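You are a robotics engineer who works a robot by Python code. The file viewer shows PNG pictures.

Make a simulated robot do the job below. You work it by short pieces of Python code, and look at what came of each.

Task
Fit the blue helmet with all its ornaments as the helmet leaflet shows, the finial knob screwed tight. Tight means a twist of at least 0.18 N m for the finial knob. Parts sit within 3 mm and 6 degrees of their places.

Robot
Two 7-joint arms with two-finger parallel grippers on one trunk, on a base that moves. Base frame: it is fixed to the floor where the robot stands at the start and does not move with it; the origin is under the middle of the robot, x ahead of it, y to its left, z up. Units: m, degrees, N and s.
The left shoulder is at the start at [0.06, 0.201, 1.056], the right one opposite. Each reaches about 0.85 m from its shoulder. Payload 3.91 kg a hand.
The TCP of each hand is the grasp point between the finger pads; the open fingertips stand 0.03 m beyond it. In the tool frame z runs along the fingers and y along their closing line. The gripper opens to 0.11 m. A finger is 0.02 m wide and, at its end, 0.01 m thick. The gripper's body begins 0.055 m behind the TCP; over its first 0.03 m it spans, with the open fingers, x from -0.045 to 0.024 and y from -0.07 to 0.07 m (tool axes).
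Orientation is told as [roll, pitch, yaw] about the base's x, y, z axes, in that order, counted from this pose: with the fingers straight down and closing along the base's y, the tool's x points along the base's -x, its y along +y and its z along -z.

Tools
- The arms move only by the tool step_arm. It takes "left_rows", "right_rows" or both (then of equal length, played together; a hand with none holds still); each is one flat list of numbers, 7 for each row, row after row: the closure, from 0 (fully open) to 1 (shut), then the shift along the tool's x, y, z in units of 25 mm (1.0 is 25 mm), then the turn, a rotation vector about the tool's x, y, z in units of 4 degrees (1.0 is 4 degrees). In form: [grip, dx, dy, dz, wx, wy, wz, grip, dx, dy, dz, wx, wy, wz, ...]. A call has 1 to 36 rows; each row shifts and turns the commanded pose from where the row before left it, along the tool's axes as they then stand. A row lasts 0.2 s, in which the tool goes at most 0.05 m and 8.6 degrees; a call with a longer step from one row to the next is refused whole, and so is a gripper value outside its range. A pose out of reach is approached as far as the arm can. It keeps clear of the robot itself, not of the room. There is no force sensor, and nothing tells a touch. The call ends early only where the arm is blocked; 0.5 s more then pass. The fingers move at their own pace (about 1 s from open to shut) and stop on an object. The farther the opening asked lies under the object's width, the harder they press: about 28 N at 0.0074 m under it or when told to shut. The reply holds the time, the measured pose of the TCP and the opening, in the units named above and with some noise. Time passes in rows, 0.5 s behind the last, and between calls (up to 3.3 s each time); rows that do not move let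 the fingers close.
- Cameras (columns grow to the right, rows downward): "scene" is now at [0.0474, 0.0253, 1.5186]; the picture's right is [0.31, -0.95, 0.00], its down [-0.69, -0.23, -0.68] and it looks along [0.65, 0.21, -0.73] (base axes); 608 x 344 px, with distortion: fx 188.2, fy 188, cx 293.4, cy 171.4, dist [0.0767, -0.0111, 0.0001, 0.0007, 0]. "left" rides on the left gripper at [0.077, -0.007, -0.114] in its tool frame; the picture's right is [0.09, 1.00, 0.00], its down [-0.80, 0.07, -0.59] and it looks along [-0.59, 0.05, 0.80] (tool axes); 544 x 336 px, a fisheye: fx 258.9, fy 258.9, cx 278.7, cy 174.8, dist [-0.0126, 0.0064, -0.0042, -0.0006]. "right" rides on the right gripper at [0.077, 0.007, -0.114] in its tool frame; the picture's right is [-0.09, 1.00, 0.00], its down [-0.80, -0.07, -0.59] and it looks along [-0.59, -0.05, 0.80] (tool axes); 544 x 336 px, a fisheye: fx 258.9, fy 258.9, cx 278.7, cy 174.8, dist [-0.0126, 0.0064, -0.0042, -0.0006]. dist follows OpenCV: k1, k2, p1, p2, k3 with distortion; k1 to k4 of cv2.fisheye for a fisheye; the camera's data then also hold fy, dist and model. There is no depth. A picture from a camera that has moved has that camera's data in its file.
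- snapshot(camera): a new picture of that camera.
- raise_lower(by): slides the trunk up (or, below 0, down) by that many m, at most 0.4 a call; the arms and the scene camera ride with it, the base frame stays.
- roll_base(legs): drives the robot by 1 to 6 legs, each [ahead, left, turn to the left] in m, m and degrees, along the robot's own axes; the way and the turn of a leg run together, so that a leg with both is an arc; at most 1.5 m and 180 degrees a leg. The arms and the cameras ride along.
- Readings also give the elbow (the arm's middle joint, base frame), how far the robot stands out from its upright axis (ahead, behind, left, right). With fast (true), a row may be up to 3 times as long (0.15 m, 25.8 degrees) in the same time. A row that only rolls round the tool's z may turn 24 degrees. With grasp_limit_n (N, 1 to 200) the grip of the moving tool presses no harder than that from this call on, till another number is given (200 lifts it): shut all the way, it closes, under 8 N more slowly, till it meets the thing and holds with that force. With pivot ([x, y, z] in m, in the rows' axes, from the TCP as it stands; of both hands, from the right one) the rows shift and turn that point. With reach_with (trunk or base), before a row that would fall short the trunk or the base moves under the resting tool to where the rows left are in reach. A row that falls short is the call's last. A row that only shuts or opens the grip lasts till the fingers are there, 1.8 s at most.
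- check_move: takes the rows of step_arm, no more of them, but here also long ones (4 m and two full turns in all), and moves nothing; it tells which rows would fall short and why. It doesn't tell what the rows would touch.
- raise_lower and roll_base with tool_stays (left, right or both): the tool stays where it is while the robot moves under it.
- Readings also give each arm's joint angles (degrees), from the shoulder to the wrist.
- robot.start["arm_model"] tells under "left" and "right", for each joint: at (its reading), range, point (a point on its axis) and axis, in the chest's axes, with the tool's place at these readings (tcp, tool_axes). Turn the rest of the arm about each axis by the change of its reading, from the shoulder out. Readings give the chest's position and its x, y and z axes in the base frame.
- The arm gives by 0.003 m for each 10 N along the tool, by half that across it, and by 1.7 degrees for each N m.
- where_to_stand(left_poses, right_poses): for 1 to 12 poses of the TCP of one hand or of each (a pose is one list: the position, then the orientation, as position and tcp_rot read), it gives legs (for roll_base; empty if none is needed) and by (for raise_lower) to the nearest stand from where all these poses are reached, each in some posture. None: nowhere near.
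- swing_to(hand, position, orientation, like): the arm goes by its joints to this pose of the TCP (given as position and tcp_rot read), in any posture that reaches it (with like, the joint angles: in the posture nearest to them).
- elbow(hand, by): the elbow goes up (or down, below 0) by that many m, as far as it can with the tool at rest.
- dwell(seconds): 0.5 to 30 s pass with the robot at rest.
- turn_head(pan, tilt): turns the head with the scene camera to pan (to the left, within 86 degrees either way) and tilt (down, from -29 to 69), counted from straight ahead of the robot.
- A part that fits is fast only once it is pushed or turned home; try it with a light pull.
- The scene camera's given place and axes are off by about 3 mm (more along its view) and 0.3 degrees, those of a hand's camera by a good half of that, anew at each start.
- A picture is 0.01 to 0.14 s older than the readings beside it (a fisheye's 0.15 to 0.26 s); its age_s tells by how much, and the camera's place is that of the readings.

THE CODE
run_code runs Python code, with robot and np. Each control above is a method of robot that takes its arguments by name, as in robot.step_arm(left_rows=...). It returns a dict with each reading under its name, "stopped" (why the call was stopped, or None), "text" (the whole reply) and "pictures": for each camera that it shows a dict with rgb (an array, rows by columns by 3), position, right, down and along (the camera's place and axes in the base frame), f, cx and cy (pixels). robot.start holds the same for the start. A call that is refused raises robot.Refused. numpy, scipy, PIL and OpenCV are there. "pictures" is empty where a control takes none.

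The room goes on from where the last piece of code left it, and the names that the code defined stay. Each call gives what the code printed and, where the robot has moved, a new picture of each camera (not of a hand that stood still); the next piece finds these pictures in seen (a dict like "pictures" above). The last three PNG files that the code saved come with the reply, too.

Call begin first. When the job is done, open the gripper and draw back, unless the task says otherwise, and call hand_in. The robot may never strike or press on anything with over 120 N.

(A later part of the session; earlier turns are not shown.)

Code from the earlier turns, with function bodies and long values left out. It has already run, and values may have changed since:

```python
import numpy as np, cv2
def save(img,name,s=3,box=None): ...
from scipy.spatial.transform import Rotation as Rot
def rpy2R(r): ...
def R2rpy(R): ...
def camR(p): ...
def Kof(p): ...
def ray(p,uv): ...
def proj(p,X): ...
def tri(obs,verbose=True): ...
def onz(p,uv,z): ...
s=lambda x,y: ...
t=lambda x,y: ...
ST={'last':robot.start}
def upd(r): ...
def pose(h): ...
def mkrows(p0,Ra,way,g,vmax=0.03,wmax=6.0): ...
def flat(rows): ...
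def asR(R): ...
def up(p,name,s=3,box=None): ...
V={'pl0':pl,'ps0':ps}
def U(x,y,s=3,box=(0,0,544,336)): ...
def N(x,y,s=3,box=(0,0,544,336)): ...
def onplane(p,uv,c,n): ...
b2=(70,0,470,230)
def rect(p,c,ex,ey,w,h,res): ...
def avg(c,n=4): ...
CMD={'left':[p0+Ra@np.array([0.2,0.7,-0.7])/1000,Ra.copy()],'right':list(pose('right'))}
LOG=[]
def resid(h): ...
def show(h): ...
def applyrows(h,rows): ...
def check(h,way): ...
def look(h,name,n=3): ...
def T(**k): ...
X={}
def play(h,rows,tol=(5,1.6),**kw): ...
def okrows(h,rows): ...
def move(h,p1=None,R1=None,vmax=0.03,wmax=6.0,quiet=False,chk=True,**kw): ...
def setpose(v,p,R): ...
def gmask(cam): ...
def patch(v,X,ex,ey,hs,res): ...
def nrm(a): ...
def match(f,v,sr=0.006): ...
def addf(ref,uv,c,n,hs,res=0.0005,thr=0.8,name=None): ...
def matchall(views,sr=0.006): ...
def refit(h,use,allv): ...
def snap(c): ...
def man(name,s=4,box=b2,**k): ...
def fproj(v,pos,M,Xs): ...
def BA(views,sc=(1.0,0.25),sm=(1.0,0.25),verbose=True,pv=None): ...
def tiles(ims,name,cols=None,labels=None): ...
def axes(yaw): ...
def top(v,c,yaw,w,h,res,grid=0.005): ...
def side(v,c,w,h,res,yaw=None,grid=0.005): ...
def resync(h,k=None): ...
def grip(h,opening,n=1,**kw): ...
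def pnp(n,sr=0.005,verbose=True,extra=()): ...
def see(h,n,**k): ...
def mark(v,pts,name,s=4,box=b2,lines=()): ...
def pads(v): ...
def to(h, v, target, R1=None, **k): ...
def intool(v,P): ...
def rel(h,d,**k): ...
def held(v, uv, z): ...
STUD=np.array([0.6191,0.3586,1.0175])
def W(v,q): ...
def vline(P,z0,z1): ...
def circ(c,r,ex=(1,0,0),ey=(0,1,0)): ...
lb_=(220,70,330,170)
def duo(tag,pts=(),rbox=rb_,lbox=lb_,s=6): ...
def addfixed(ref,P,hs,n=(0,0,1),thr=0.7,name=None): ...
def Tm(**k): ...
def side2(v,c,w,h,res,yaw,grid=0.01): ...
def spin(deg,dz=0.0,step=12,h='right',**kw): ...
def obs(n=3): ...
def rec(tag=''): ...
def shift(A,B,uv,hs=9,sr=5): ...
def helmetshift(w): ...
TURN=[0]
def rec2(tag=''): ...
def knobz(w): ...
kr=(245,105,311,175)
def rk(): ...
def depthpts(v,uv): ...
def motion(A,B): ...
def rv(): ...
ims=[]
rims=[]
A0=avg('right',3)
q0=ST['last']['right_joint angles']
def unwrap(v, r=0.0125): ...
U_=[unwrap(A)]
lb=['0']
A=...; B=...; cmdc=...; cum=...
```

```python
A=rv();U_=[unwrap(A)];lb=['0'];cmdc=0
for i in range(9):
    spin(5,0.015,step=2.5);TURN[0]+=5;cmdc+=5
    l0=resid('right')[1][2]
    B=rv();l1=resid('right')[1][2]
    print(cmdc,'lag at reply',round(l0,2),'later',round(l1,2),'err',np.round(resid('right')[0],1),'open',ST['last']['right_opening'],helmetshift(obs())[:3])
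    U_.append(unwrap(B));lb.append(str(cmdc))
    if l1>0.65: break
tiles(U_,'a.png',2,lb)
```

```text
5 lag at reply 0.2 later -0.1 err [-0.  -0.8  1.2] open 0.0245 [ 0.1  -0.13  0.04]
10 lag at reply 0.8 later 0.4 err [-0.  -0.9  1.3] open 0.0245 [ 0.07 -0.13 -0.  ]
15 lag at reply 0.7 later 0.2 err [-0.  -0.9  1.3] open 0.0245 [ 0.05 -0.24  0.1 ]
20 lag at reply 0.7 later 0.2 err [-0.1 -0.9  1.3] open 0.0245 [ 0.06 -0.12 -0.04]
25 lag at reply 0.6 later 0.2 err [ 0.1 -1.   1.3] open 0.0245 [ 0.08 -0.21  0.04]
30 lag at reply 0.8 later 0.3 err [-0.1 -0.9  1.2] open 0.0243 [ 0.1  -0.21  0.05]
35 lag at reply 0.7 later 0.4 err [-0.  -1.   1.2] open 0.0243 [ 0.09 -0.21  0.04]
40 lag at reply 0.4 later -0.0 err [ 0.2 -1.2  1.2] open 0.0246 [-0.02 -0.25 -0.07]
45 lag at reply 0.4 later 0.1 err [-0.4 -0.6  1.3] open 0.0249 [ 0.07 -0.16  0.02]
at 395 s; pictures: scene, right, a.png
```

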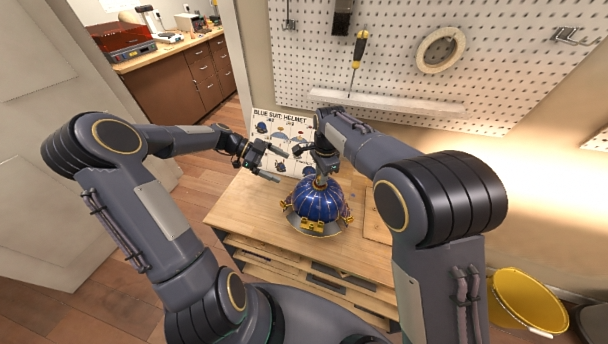

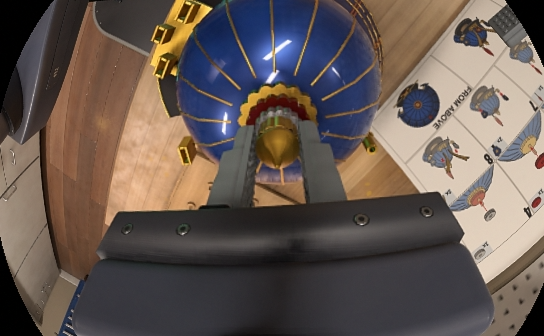

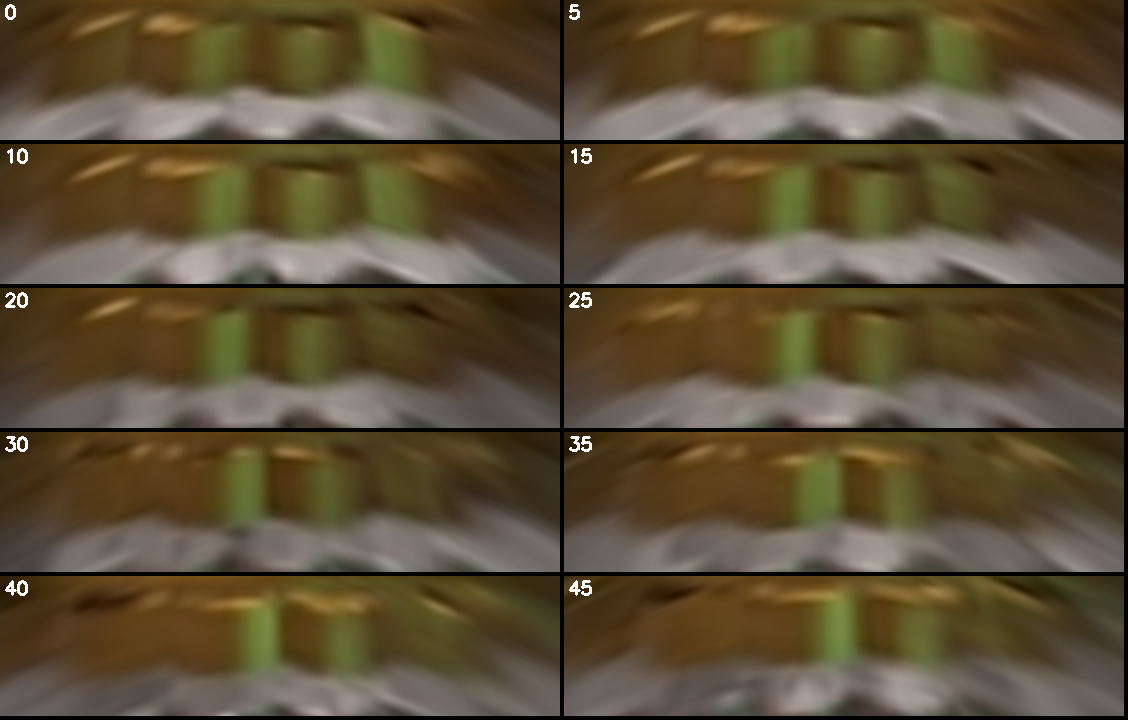

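```python
A=rv()
grip('right',0.037,4)
B=rv();print('spring-back',motion(A,B),A['rot'],B['rot'])
U_=[unwrap(B)];lb=['open']
spin(-72,0,step=15);upd(robot.dwell(seconds=0.5))
base=[]
for i in range(6):
    spin(5,0,step=2.5);l0=resid('right')[1][2];upd(robot.dwell(seconds=0.5));base.append((l0,resid('right')[1][2]))
print('free air lag',np.round(base,2).tolist(),np.round(np.mean(base,0),2))
B=rv();U_.append(unwrap(B));lb.append('open -42')
tiles(U_,'a.png',2,lb);mark(B,[],'b.png',8,kr)
```

```text
right opening 0.0366
spring-back (array([ 0.55, -0.25, -1.02, -0.05,  0.04, -0.  ]), 300, 0.094) [-0.3, -0.1, -43.6] [-0.4, -0.1, -43.6]
free air lag [[-0.1, -0.1], [-0.1, 0.0], [0.0, 0.1], [0.1, 0.1], [-0.1, -0.1], [-0.0, -0.0]] [-0.03  0.  ]
at 408 s; pictures: scene, right, a.png, b.png
```

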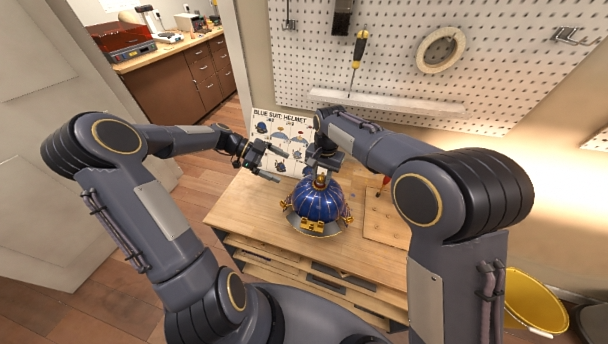

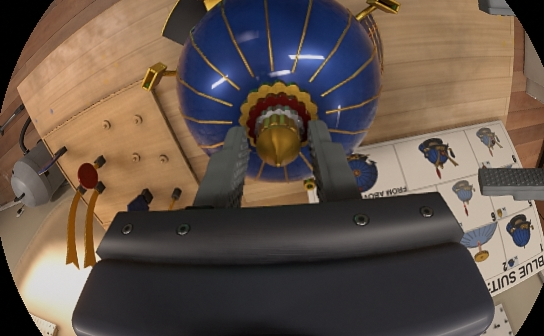

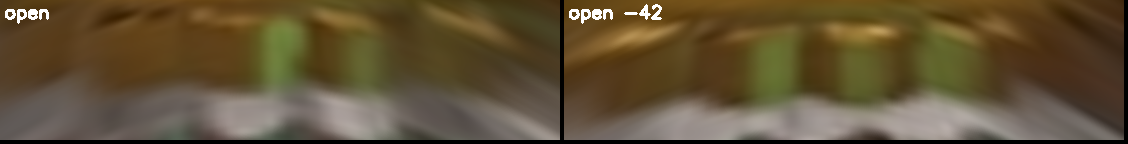

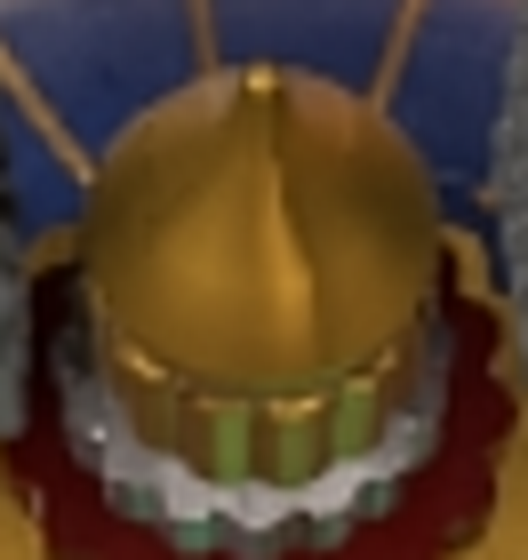

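```python
K0=rv()
grip('right',0.0,grasp_limit_n=28)
A=rv();U_=[unwrap(K0),unwrap(A)];lb=['open before','gripped'];cmdc=0
for i in range(5):
    spin(4,0,step=0.8);cmdc+=4
    l0=resid('right')[1][2]
    B=rv();l1=resid('right')[1][2]
    print(cmdc,'lag at reply',round(l0,2),'later',round(l1,2),'err',np.round(resid('right')[0],1),'open',ST['last']['right_opening'],helmetshift(obs())[:3])
    U_.append(unwrap(B));lb.append(str(cmdc))
grip('right',0.037,4)
spin(-cmdc,0,step=10)
K1=rv();U_.append(unwrap(K1));lb.append('open after')
tiles(U_,'a.png',2,lb);tiles([mark(K0,[],None,8,kr),mark(K1,[],None,8,kr)],'b.png')
```

```text
right opening 0.025
4 lag at reply 0.5 later 0.1 err [-2.1 -0.5  0.1] open 0.0251 [ 0.08 -0.25  0.16]
8 lag at reply 0.5 later 0.3 err [-2.5 -0.4  0.1] open 0.0248 [ 0.06 -0.19  0.07]
12 lag at reply 0.4 later 0.3 err [-2.  -0.5  0.1] open 0.0248 [ 0.07 -0.11  0.02]
16 lag at reply 0.5 later 0.3 err [-1.9 -0.6  0.9] open 0.0246 [ 0.04 -0.16 -0.03]
20 lag at reply 0.4 later 0.2 err [-2.  -0.7  0.9] open 0.0245 [ 0.09 -0.13  0.03]
right opening 0.0368
at 421 s; pictures: scene, a.png, b.png
```

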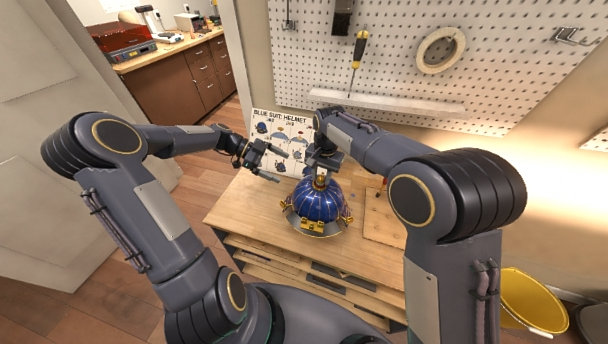

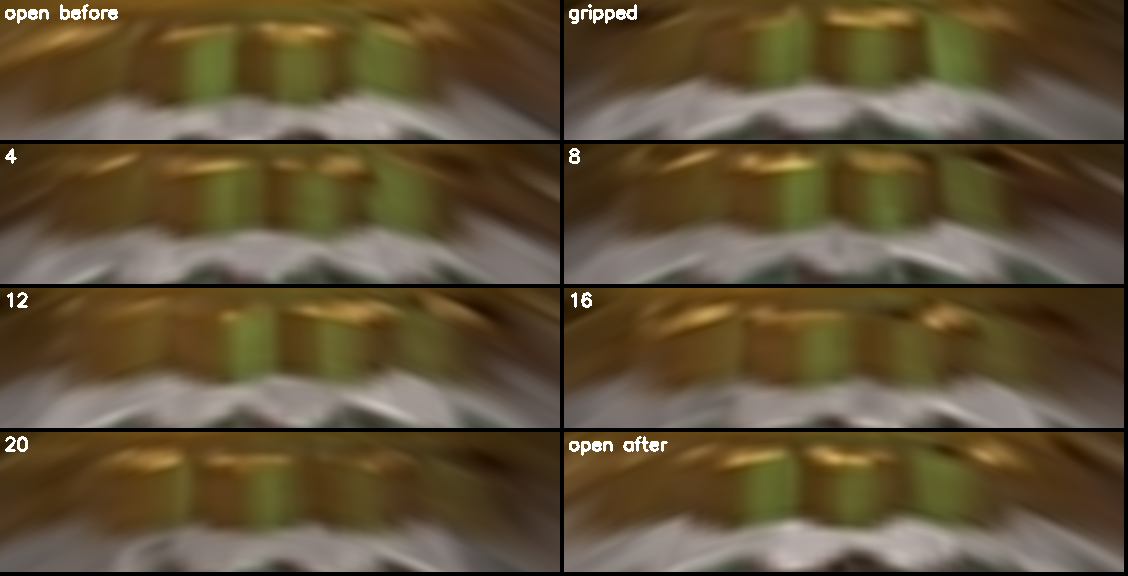

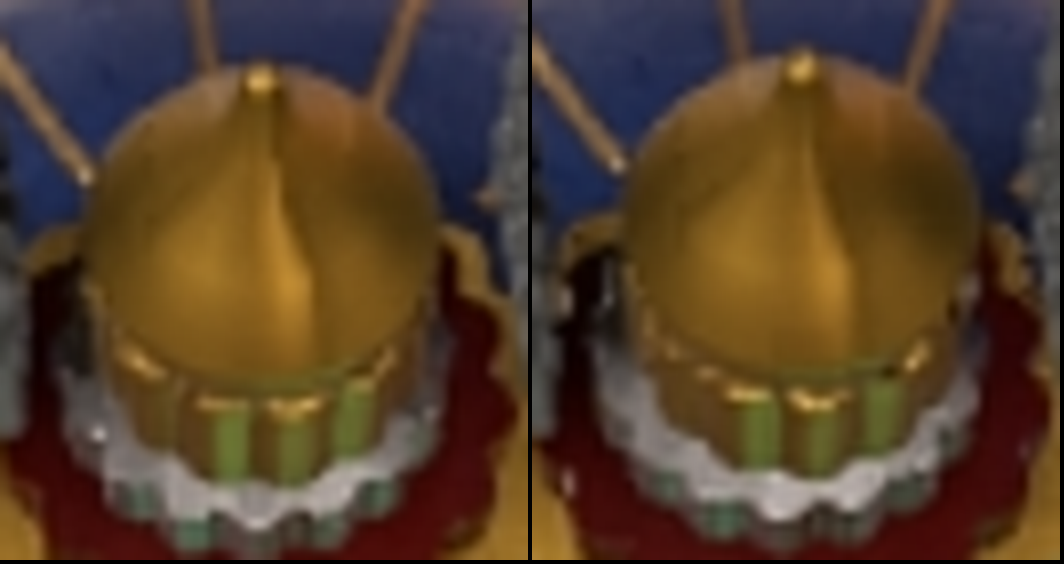

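```python
rel('right',[0,0,65],vmax=0.015)
v=see('right','k9');w=obs()
tiles([mark(v,[STUD],None,6,(210,50,350,170)),mark(w,[],None,7,lb_)],'a.png')
CMD['right']=[v['tool'][0].copy(),v['tool'][1].copy()];LOG.clear()
move('right',[0.63,0.32,1.13],[0,-5,8.3])
move('right',[0.76,0.13,1.08],[0,-15,8.3])
v=see('right','p0')
mark(v,[X['plumetip'],[0.8307,0.1378,0.809]],'b.png',4,b2,pads(v))
```

```text
right cmd [0.6204 0.3593 1.1022] [ 0.   0.  -1.7] err [-0.3 -0.5  0.9] [-0.5   0.12 -0.4 ] open 0.0368 q [-49, 48, -19, 60, -3, 86, 44] t 422.1
k9 n 4 med 0.23 tool [0.6197 0.3592 1.1025] -cmd [-0.69 -0.07  0.27 -0.53  0.07 -0.28] -meas [ 0.71  0.03  0.32 -0.03 -0.04  0.12] sd [0.58 0.46 0.49]
right cmd [0.63 0.32 1.13] [ 0.  -5.   8.3] err [-0.5  0.8 -0.3] [ 0.32 -0.15  0.13] open 0.0368 q [-48, 40, -19, 66, -8, 82, 32] t 423.4
right cmd [0.76 0.13 1.08] [  0.  -15.    8.3] err [1.3 1.7 1.1] [ 0.33 -0.25  0.18] open 0.0368 q [-25, 35, -22, 72, -10, 63, 9] t 425.4
p0 n 14 med 0.1 tool [0.7615 0.1303 1.0809] -cmd [ 1.48  0.27  0.89  0.14 -0.27  0.12] -meas [-0.02 -1.23 -0.51 -0.1   0.   -0.03] sd [0.44 0.36 0.47]
at 426 s; pictures: scene, right, a.png, b.png
```

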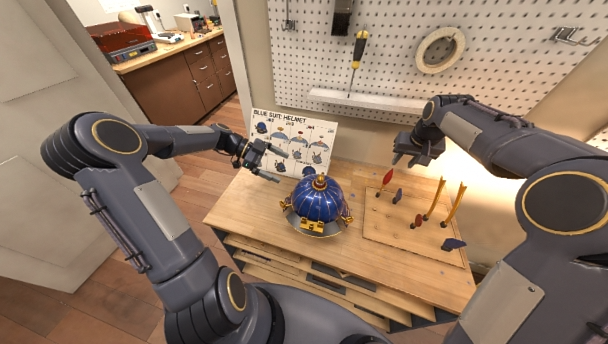

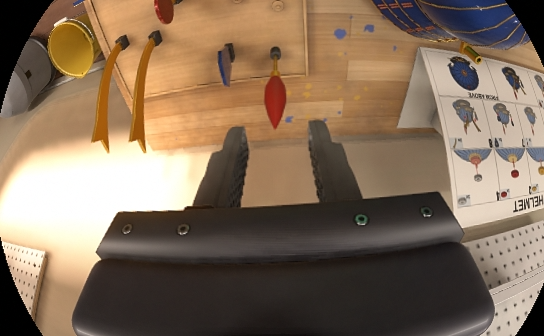

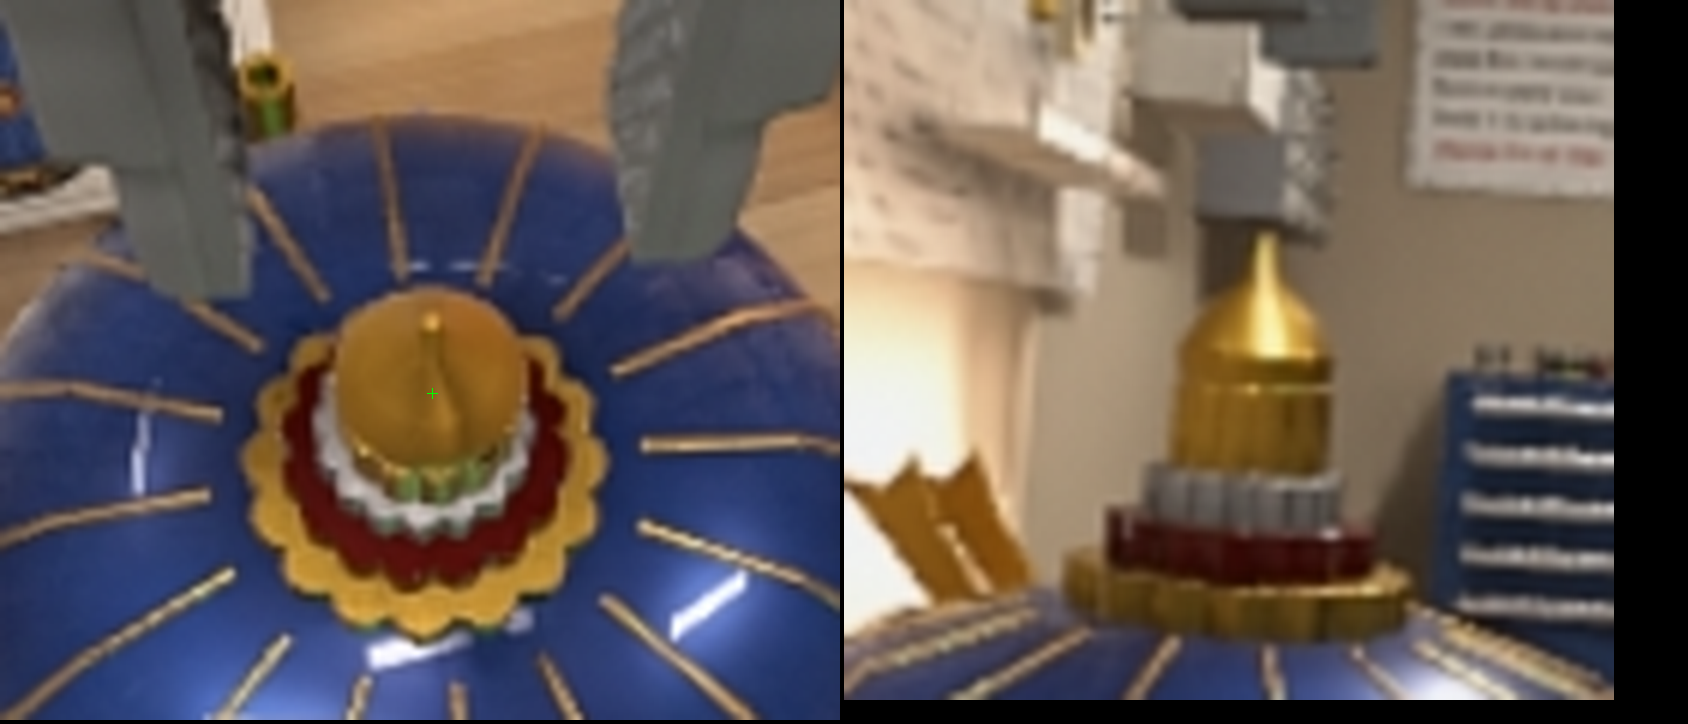

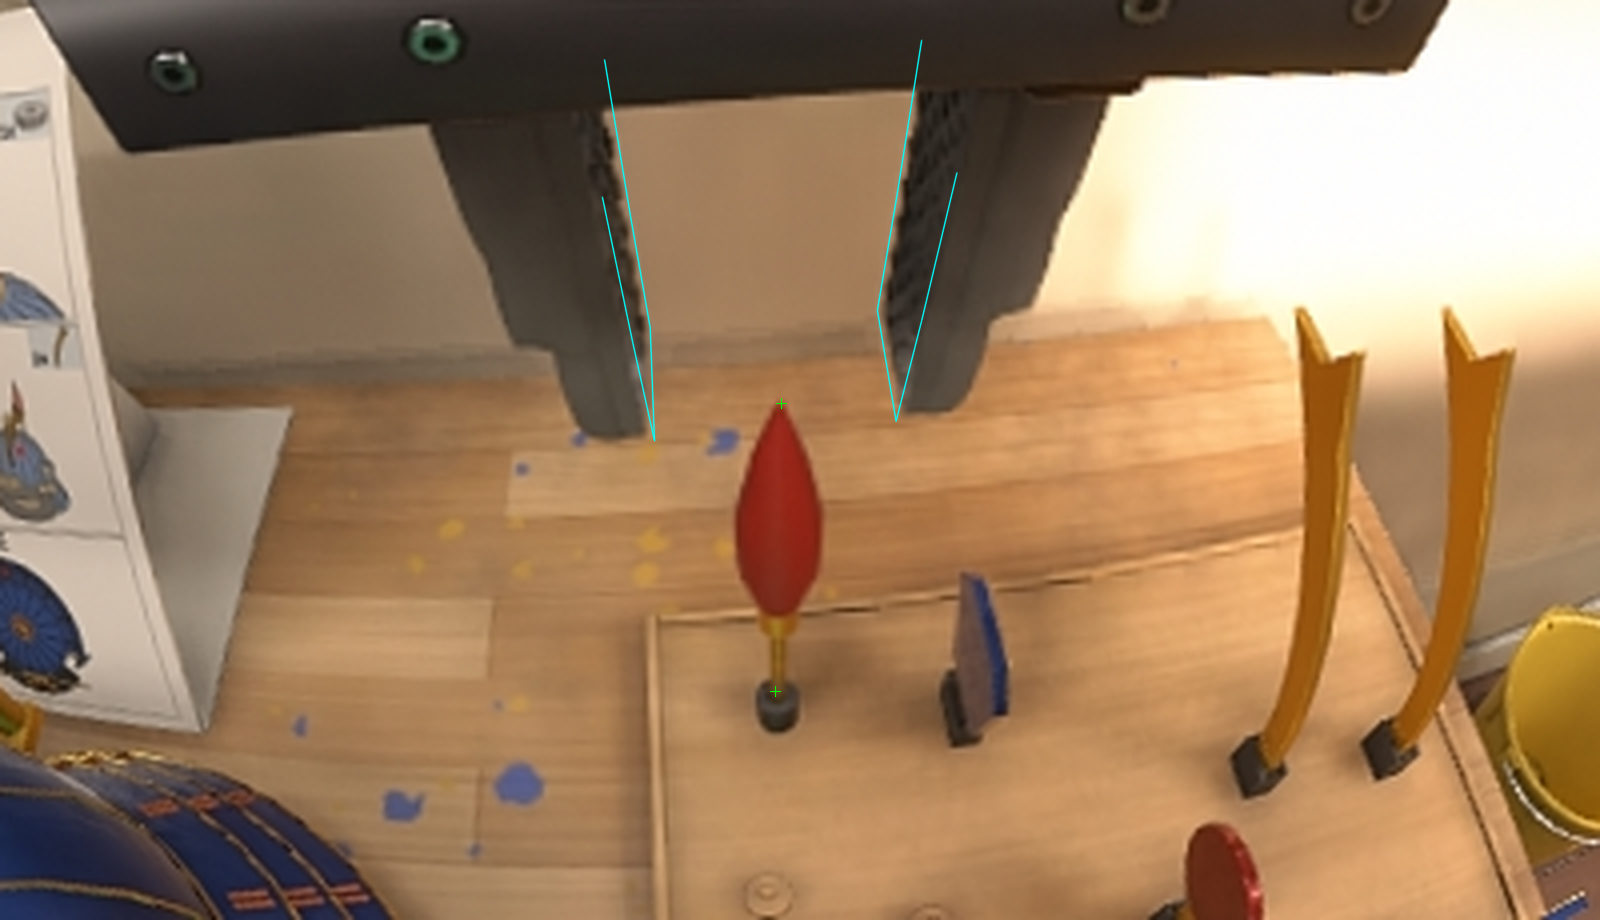

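```python
PH=Tm(r1=(475,298),r2=(522,513),r3=(698,354),r6=(614,238),r7=(587,793),k0=(315,205),p0=(777,692),h4=(1312,742))
PT=X['plumetip'];ax=(PT-PH)/np.linalg.norm(PT-PH);print(ax)
def align(a,b):
    a=np.array(a,float)/np.linalg.norm(a);b=np.array(b,float)/np.linalg.norm(b);c=np.cross(a,b);s_=np.linalg.norm(c)
    return Rot.from_rotvec(c/max(s_,1e-12)*np.arctan2(s_,a@b)).as_matrix()
Rg=align([0,0,1],ax)@rpy2R([0,-15,8.3])
Cg=PH+ax*(0.912-PH[2])/ax[2]
Pg=Cg-Rg[:,2]*0.014
print(Pg,R2rpy(Rg))
def sync(h,v):
    CMD[h]=[v['tool'][0].copy(),v['tool'][1].copy()];LOG[:]=[l for l in LOG if l[0]!=h]
sync('right',v)
grip('right',0.045,3)
check('right',[(Pg+ax*0.09,Rg),(Pg,Rg)])
move('right',Pg+ax*0.09,Rg)
v=see('right','p1');a=mark(v,[PT,PH,Cg],None,4,(170,10,390,220),pads(v))
sync('right',v)
move('right',Pg+ax*0.03,Rg,vmax=0.015)
v=see('right','p2');b=mark(v,[PT,PH,Cg],None,4,(170,10,390,220),pads(v));print(intool(v,Cg))
tiles([a,b],'a.png')
```

```text
[0.8293 0.1368 0.8088] [[0.3, -0.1], [0.2, 0.2], [-0.2, 0.0], [0.0, 0.3], [0.2, -0.7], [-0.5, 0.1], [-0.2, -0.6], [-0.3, -0.3]]
[ 0.03948893 -0.01678551  0.99907901]
[0.83037365 0.13429397 0.92564332] [  1.31146777 -12.89572284   7.98381903]
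right opening 0.0447
every row is in reach
right cmd [0.8339 0.1328 1.0156] [  1.3 -12.9   8. ] err [-1.1  2.  -2.9] [0.15 0.22 0.16] open 0.0447 q [-15, 51, -18, 55, -5, 65, 4] t 428.1
p1 n 9 med 0.08 tool [0.833  0.1343 1.0132] -cmd [-0.93  1.47 -2.32  0.14  0.08  0.13] -meas [ 0.4  -0.55  0.54 -0.03 -0.04  0.07] sd [0.41 0.34 0.46]
right cmd [0.8316 0.1338 0.9556] [  1.3 -12.9   8. ] err [-0.3 -2.4  0.7] [0.17 0.12 0.06] open 0.0447 q [-14, 53, -18, 60, -5, 56, 4] t 429.9
p2 n 7 med 0.12 tool [0.8315 0.1321 0.9561] -cmd [-0.03 -1.67  0.53  0.11  0.07  0.09] -meas [ 0.13  0.42 -0.16 -0.06 -0.05  0.03] sd [0.34 0.36 0.42]
[ 7.59  1.54 43.6 ]
at 430 s; pictures: scene, right, a.png
```

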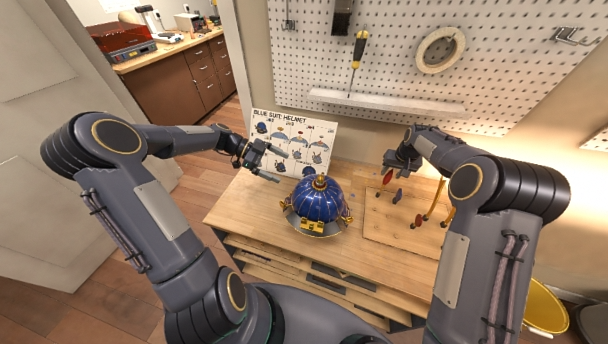

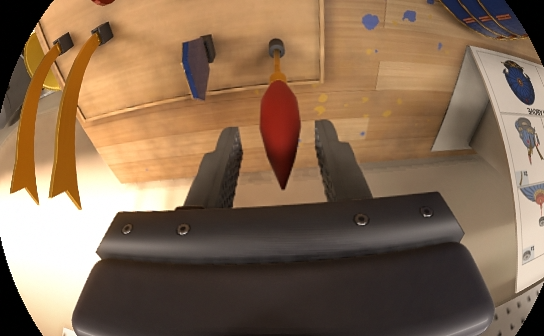

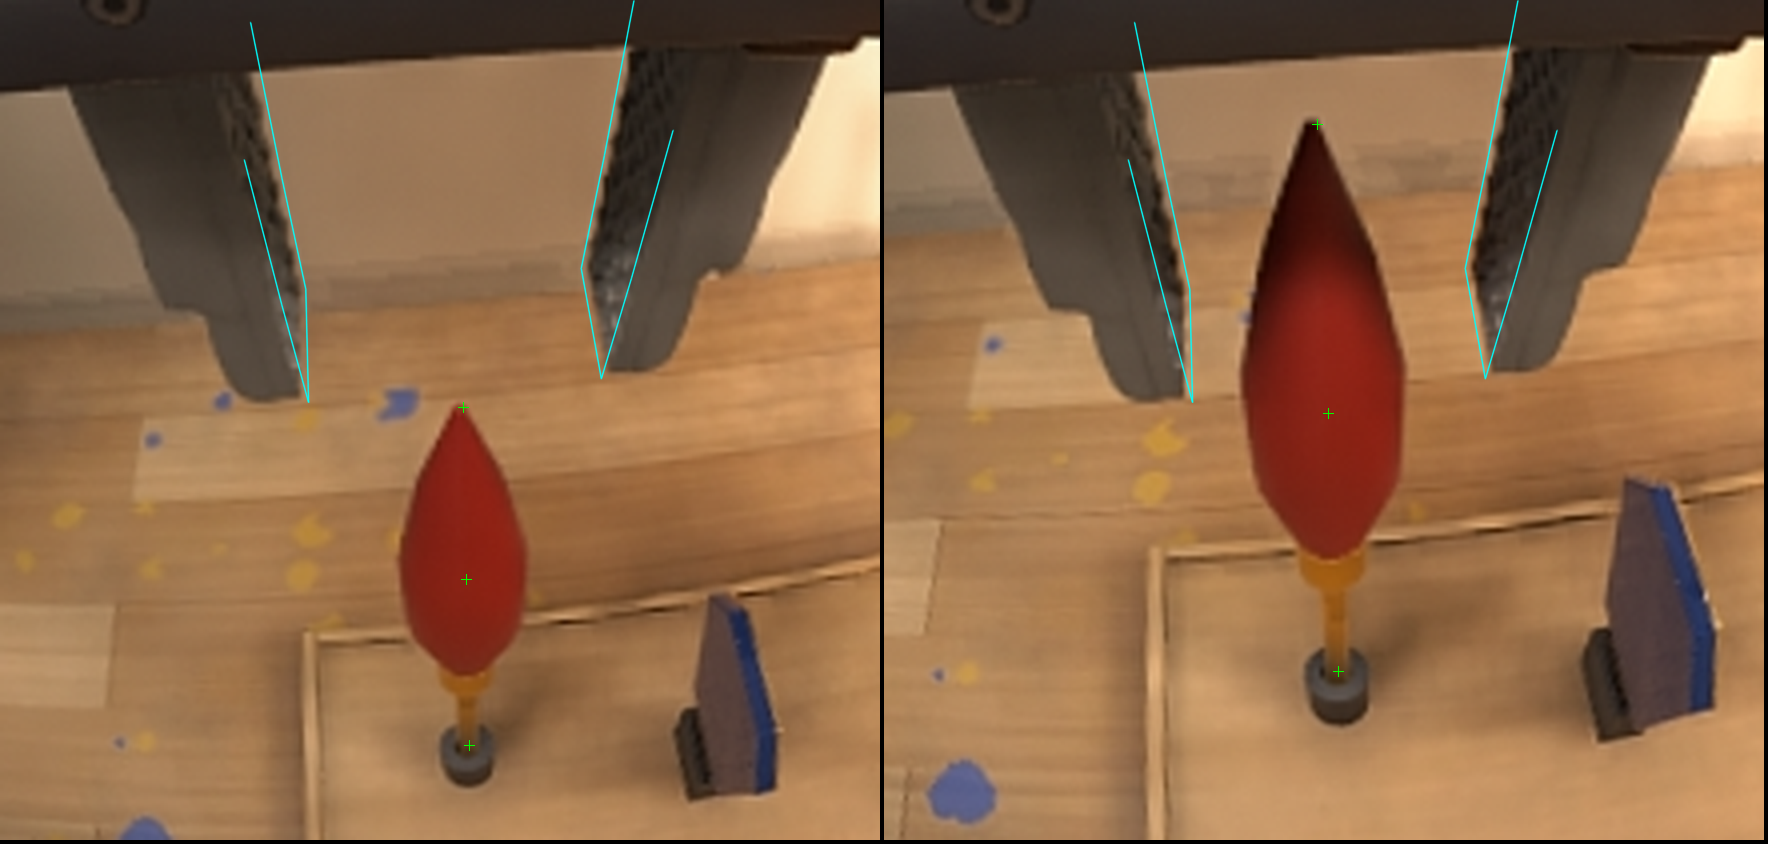

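```python
Pg2=Pg+np.array([0,0.0006,0])
to('right',v,Pg2,vmax=0.01)
v=see('right','p3');print(intool(v,Cg))
e=Pg2-v['tool'][0]
if np.linalg.norm(e)>0.0009:
    to('right',v,Pg2);v=see('right','p3');print(intool(v,Cg))
a=mark(v,[PT,PH,Cg],None,4,(170,10,390,220),pads(v))
grip('right',0.032,3)
grip('right',0.0,grasp_limit_n=20)
v=see('right','p4');b=mark(v,[PT,PH,Cg],None,4,(170,10,390,220),pads(v))
tiles([a,b],'a.png')
```

```text
right cmd [0.8304 0.1366 0.9251] [  1.3 -12.9   8. ] err [-0.7 -1.1 -0.3] [0.17 0.12 0.16] open 0.0447 q [-13, 56, -18, 62, -5, 52, 4] t 431.6
p3 n 5 med 0.08 tool [0.8306 0.1355 0.9254] -cmd [ 0.17 -1.09  0.26  0.09  0.04  0.09] -meas [ 1.07 -0.12  0.08 -0.08 -0.08 -0.07] sd [0.36 0.34 0.45]
[ 0.29 -1.16 13.63]
right opening 0.0316
right opening 0.0248
p4 n 6 med 0.1 tool [0.8302 0.1355 0.9255] -cmd [-0.21 -1.03  0.42 -0.26 -0.09  0.15] -meas [ 1.29 -0.57  0.93  0.06 -0.14  0.01] sd [0.37 0.35 0.49]
at 435 s; pictures: scene, right, a.png
```

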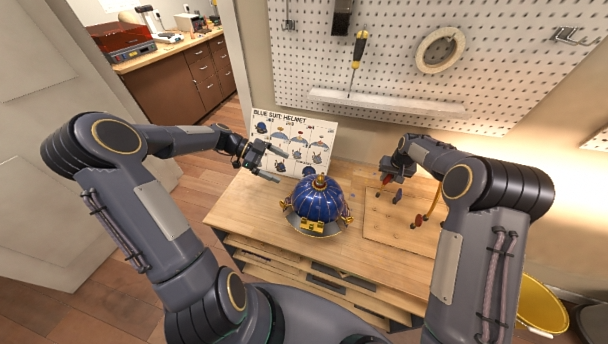

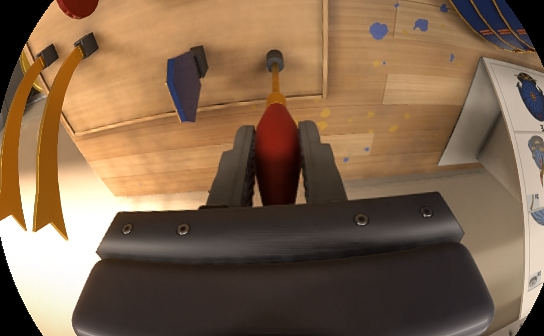

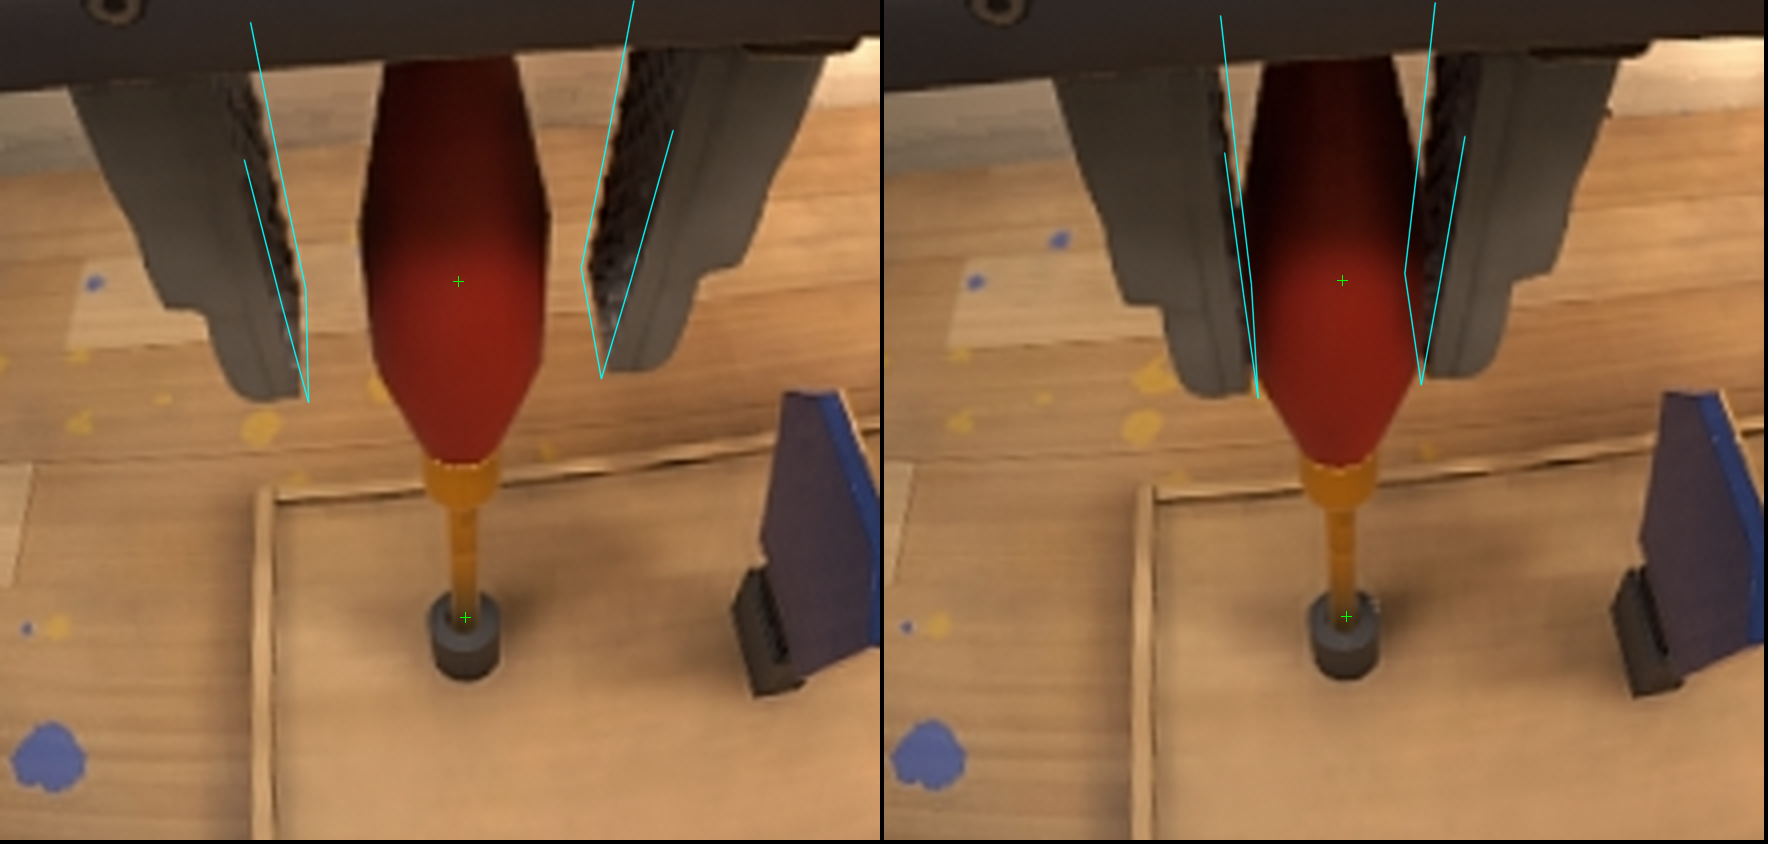

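```python
P4=V['p4']['tool']
ax_t=P4[1].T@ax;bot_t=P4[1].T@(PH+ax*(0.788-PH[2])/ax[2]-P4[0]);print(ax_t,bot_t)
rel('right',ax*35,vmax=0.005)
v=see('right','p5');a=mark(v,[W(v,bot_t)],None,4,(170,10,390,220))
Ru=align(rpy2R([0,-15,30])@ax_t,[0,0,1])@rpy2R([0,-15,30])
TUBE=X['tube'].copy()
Pu=TUBE+[0,0,0.03]-Ru@bot_t
check('right',[([0.81,0.15,1.03],Rg),([0.77,0.21,1.10],Ru),(Pu,Ru)])
tiles([a],'a.png')
```

```text
[-0.25964362 -0.00478054 -0.96569267] [ 0.0322054  -0.00060291  0.13372819]
right cmd [0.8318 0.136  0.9601] [  1.3 -12.9   8. ] err [-0.4 -1.   1.5] [ 0.02 -0.2   0.11] open 0.0248 q [-14, 53, -18, 60, -6, 57, 4] t 437.1
p5 n 8 med 0.09 tool [0.8321 0.1346 0.9607] -cmd [ 0.3  -1.36  0.61 -0.04 -0.23  0.11] -meas [ 0.59 -0.19 -0.51 -0.06 -0.03  0.  ] sd [0.35 0.34 0.42]
every row is in reach
at 438 s; pictures: scene, right, a.png
```

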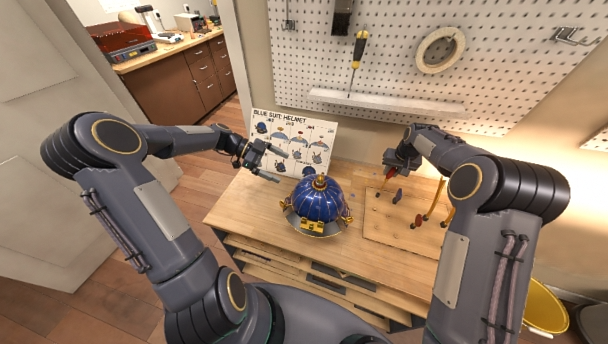

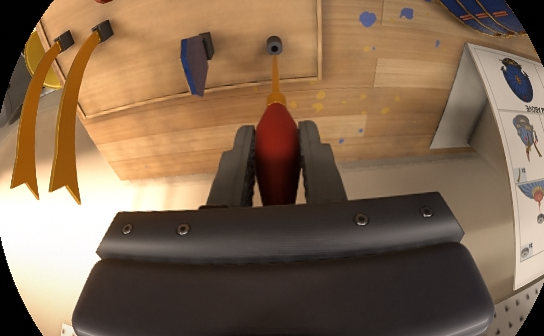

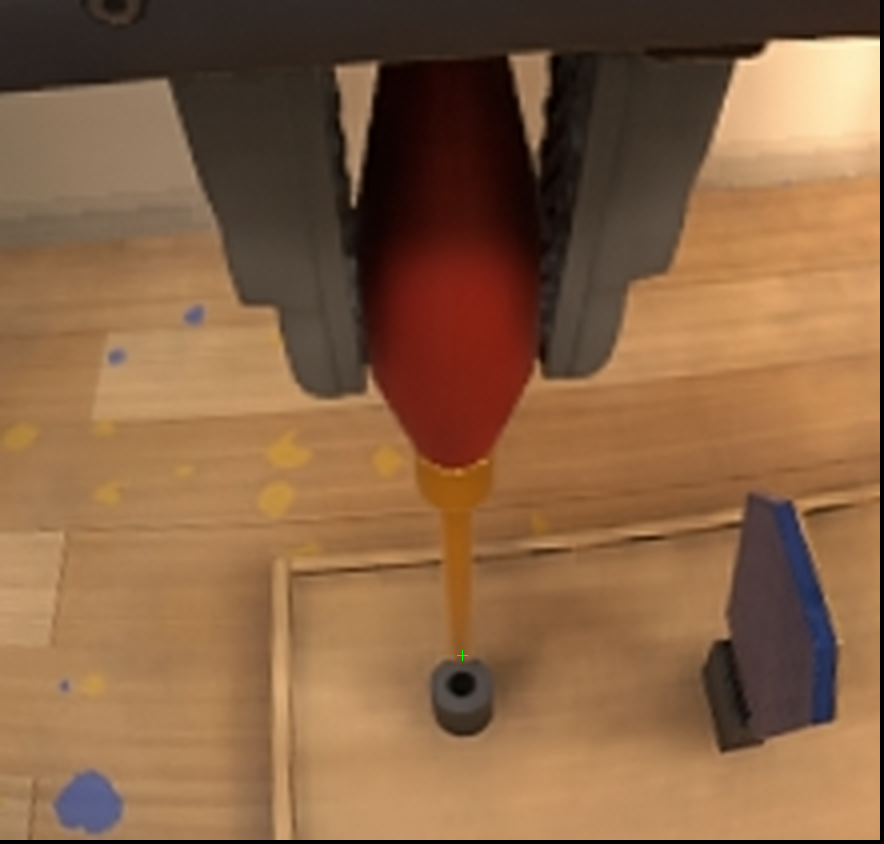

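```python
move('right',[0.81,0.15,1.03],Rg,vmax=0.02)
move('right',[0.77,0.21,1.10],Ru,vmax=0.02)
move('right',Pu,Ru,vmax=0.02)
v=see('right','p6');w=see('left','p6l')
B_=W(v,bot_t);T_=W(v,bot_t+ax_t*0.075);print(B_,T_,TUBE)
a=mark(v,[B_,TUBE],None,8,(230,10,330,120))
b=mark(w,[B_,TUBE,T_],None,8,(320,10,420,130))
tiles([a,b],'a.png')
```

```text
right cmd [0.81 0.15 1.03] [  1.3 -12.9   8. ] err [ 0.3 -1.9  1.8] [-0.08 -0.22  0.09] open 0.0248 q [-19, 47, -19, 60, -7, 64, 7] t 438.8
right cmd [0.77 0.21 1.1 ] [ -0.3 -15.   30.1] err [ 2.8 -1.1  0.6] [-0.09  0.12 -0.28] open 0.0248 q [-26, 41, -15, 59, -8, 70, -7] t 440.6
right cmd [0.7301 0.3803 1.0904] [ -0.3 -15.   30.1] err [ 1.8 -0.9 -0.5] [-0.14  0.21  0.12] open 0.0248 q [-39, 55, -14, 47, -9, 74, 9] t 442.8
p6 n 14 med 0.1 tool [0.7313 0.3798 1.0907] -cmd [ 1.21 -0.57  0.23 -0.03  0.15  0.14] -meas [-0.64  0.66  0.66  0.1  -0.06  0.02] sd [0.43 0.43 0.33]
p6l n 5 med 0.21 tool [0.5853 0.5113 1.0485] -cmd [ 0.55  0.95  0.37 -0.06  0.05 -0.02] -meas [-0.38 -0.25 -0.27  0.03 -0.06  0.08] sd [0.55 0.58 0.51]
[0.73466588 0.38040648 0.95315263] [0.73486099 0.38045246 1.02815236] [0.73381864 0.38105363 0.92293389]
at 444 s; pictures: scene, right, a.png
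```

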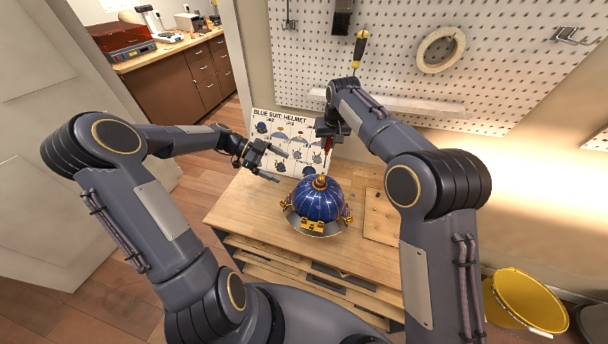

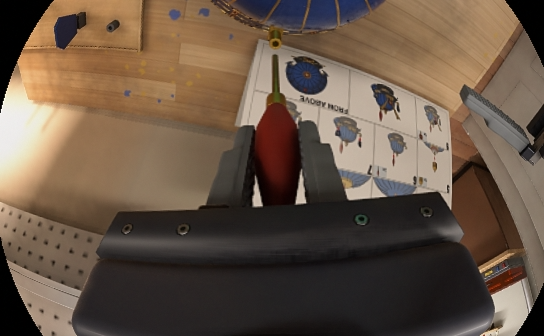

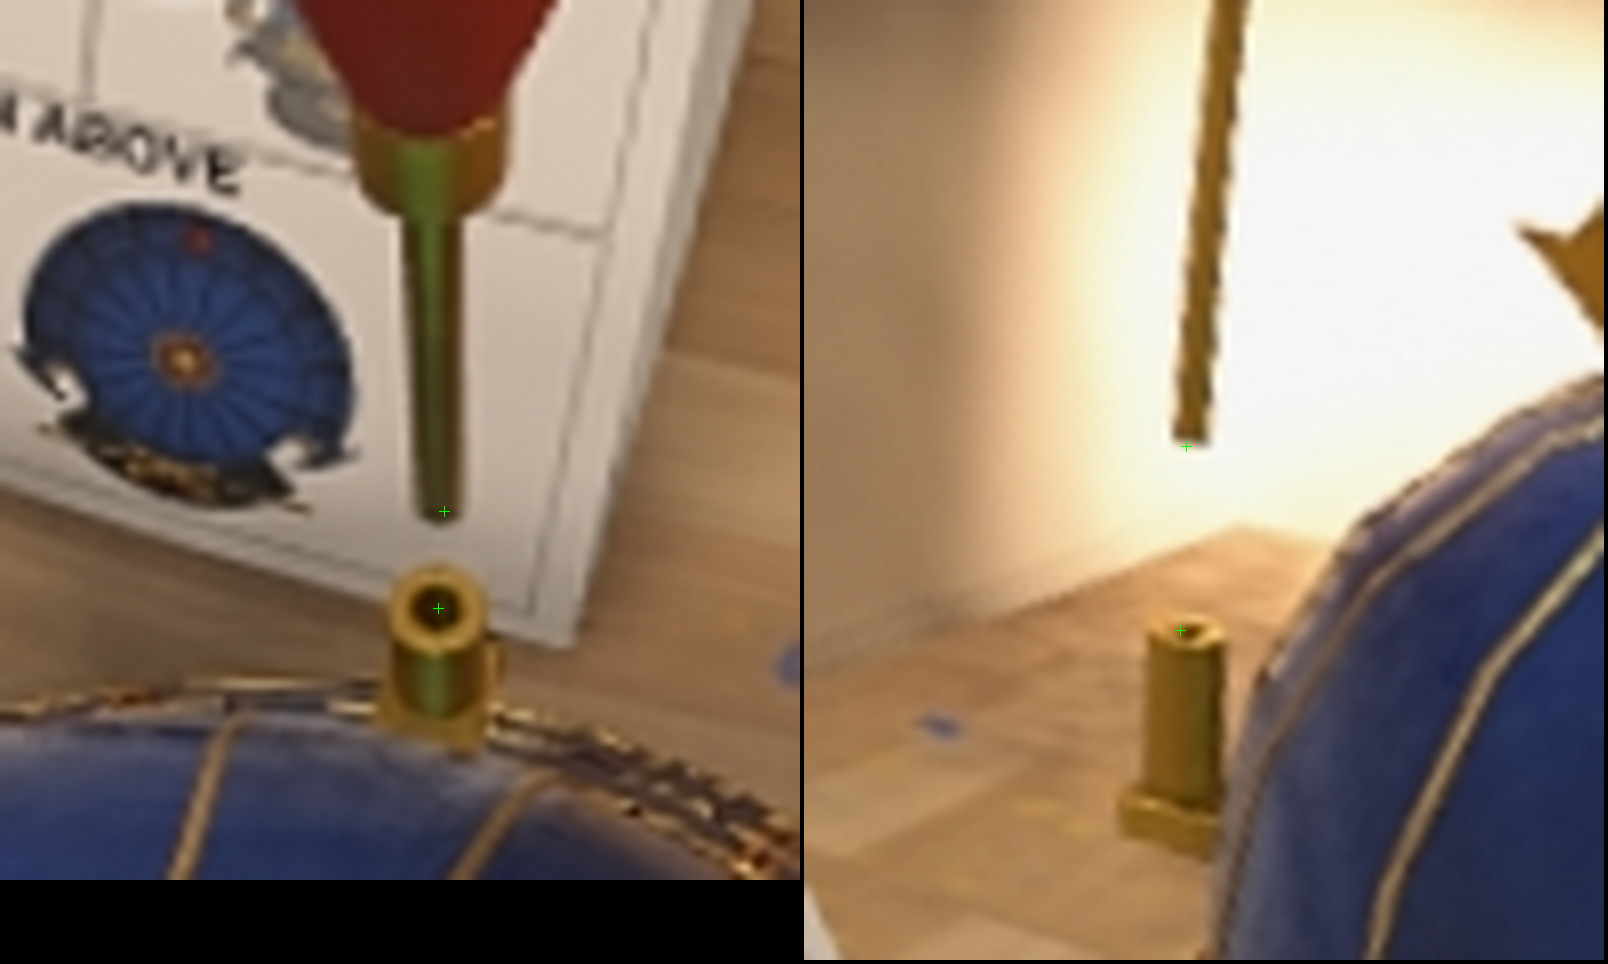

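```python
rel('right',[-0.5,0.2,-26.5],vmax=0.01)
v=see('right','p7');w=see('left','p7l')
c_=TUBE+[0,0,0.02]
tiles([side(v,c_,0.04,0.11,0.000125),side(w,c_,0.04,0.11,0.000125),mark(v,[TUBE],None,12,(255,25,300,85))],'a.png')
```

```text
right cmd [0.7296 0.3805 1.0639] [ -0.3 -15.   30.1] err [-0.4 -0.5  1.4] [-0.09  0.12  0.12] open 0.0248 q [-39, 56, -14, 51, -9, 70, 9] t 444.8
p7 n 15 med 0.11 tool [0.7296 0.3803 1.0656] -cmd [-0.   -0.19  1.71  0.02  0.04  0.16] -meas [ 0.55  0.64  0.45  0.1  -0.08  0.04] sd [0.36 0.39 0.34]
p7l n 5 med 0.21 tool [0.5854 0.5113 1.0485] -cmd [ 0.64  0.93  0.36 -0.06  0.05 -0.04] -meas [-0.29 -0.26 -0.28  0.04 -0.06  0.06] sd [0.54 0.58 0.51]
at 446 s; pictures: scene, right, a.png
```

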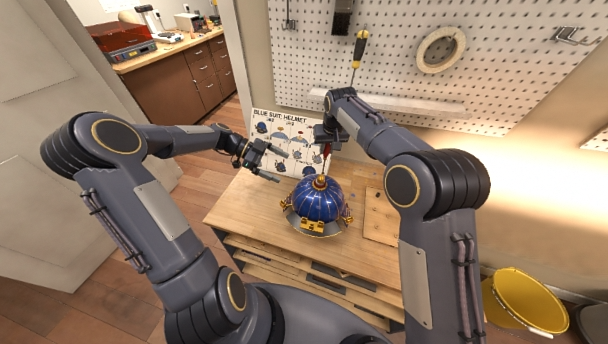

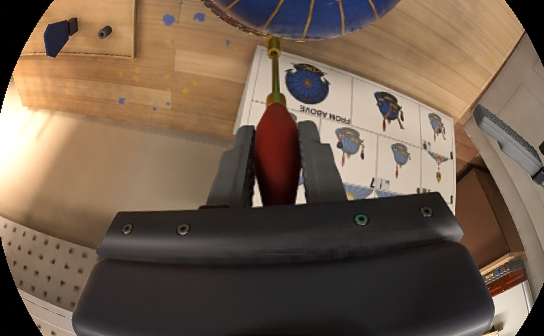

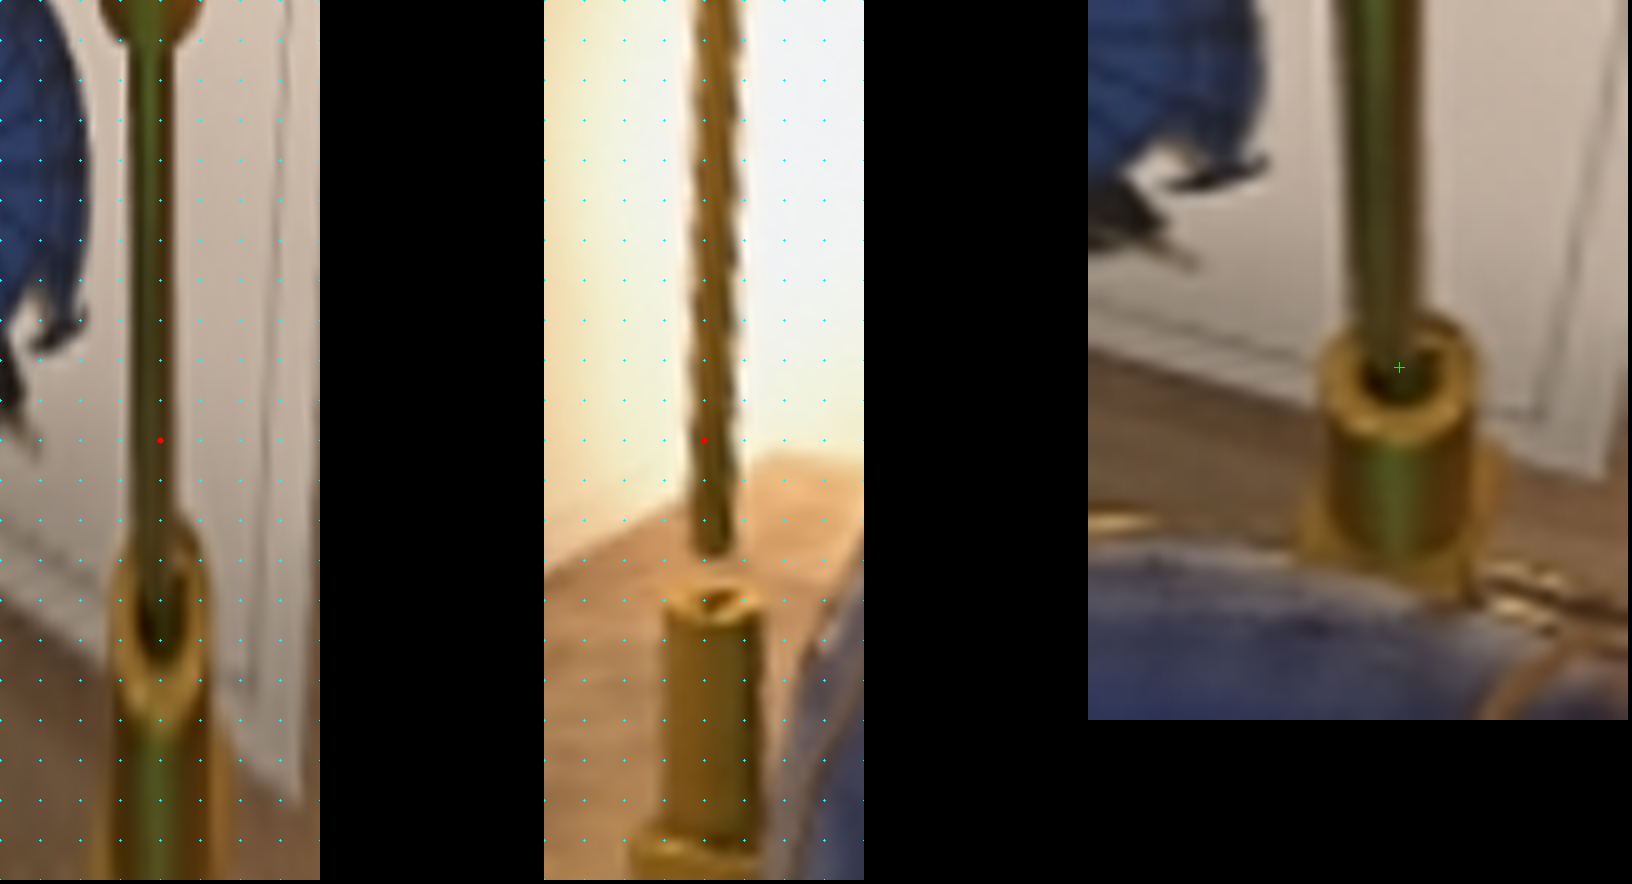

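```python
def both(c,w_=0.04,h_=0.07,res=0.0001,yr=None,yl=None,tag='t'):
    v=see('right',tag,verbose=False);w=see('left',tag+'l',verbose=False)
    return v,w,[side(v,c,w_,h_,res,yr),side(w,c,w_,h_,res,yl)]
rel('right',[0.25,-0.9,-3.5],vmax=0.002)
v,w,A=both(TUBE+[0,0,0.005]);print(v['tool'][0])
tiles(A,'a.png')
```

```text
right cmd [0.7298 0.3796 1.0604] [ -0.3 -15.   30.1] err [0.5 0.6 1.3] [-0.14  0.21  0.12] open 0.0248 q [-39, 56, -14, 52, -9, 69, 10] t 446.3
[0.73023253 0.38011712 1.06152391]
at 447 s; pictures: scene, right, a.png
```

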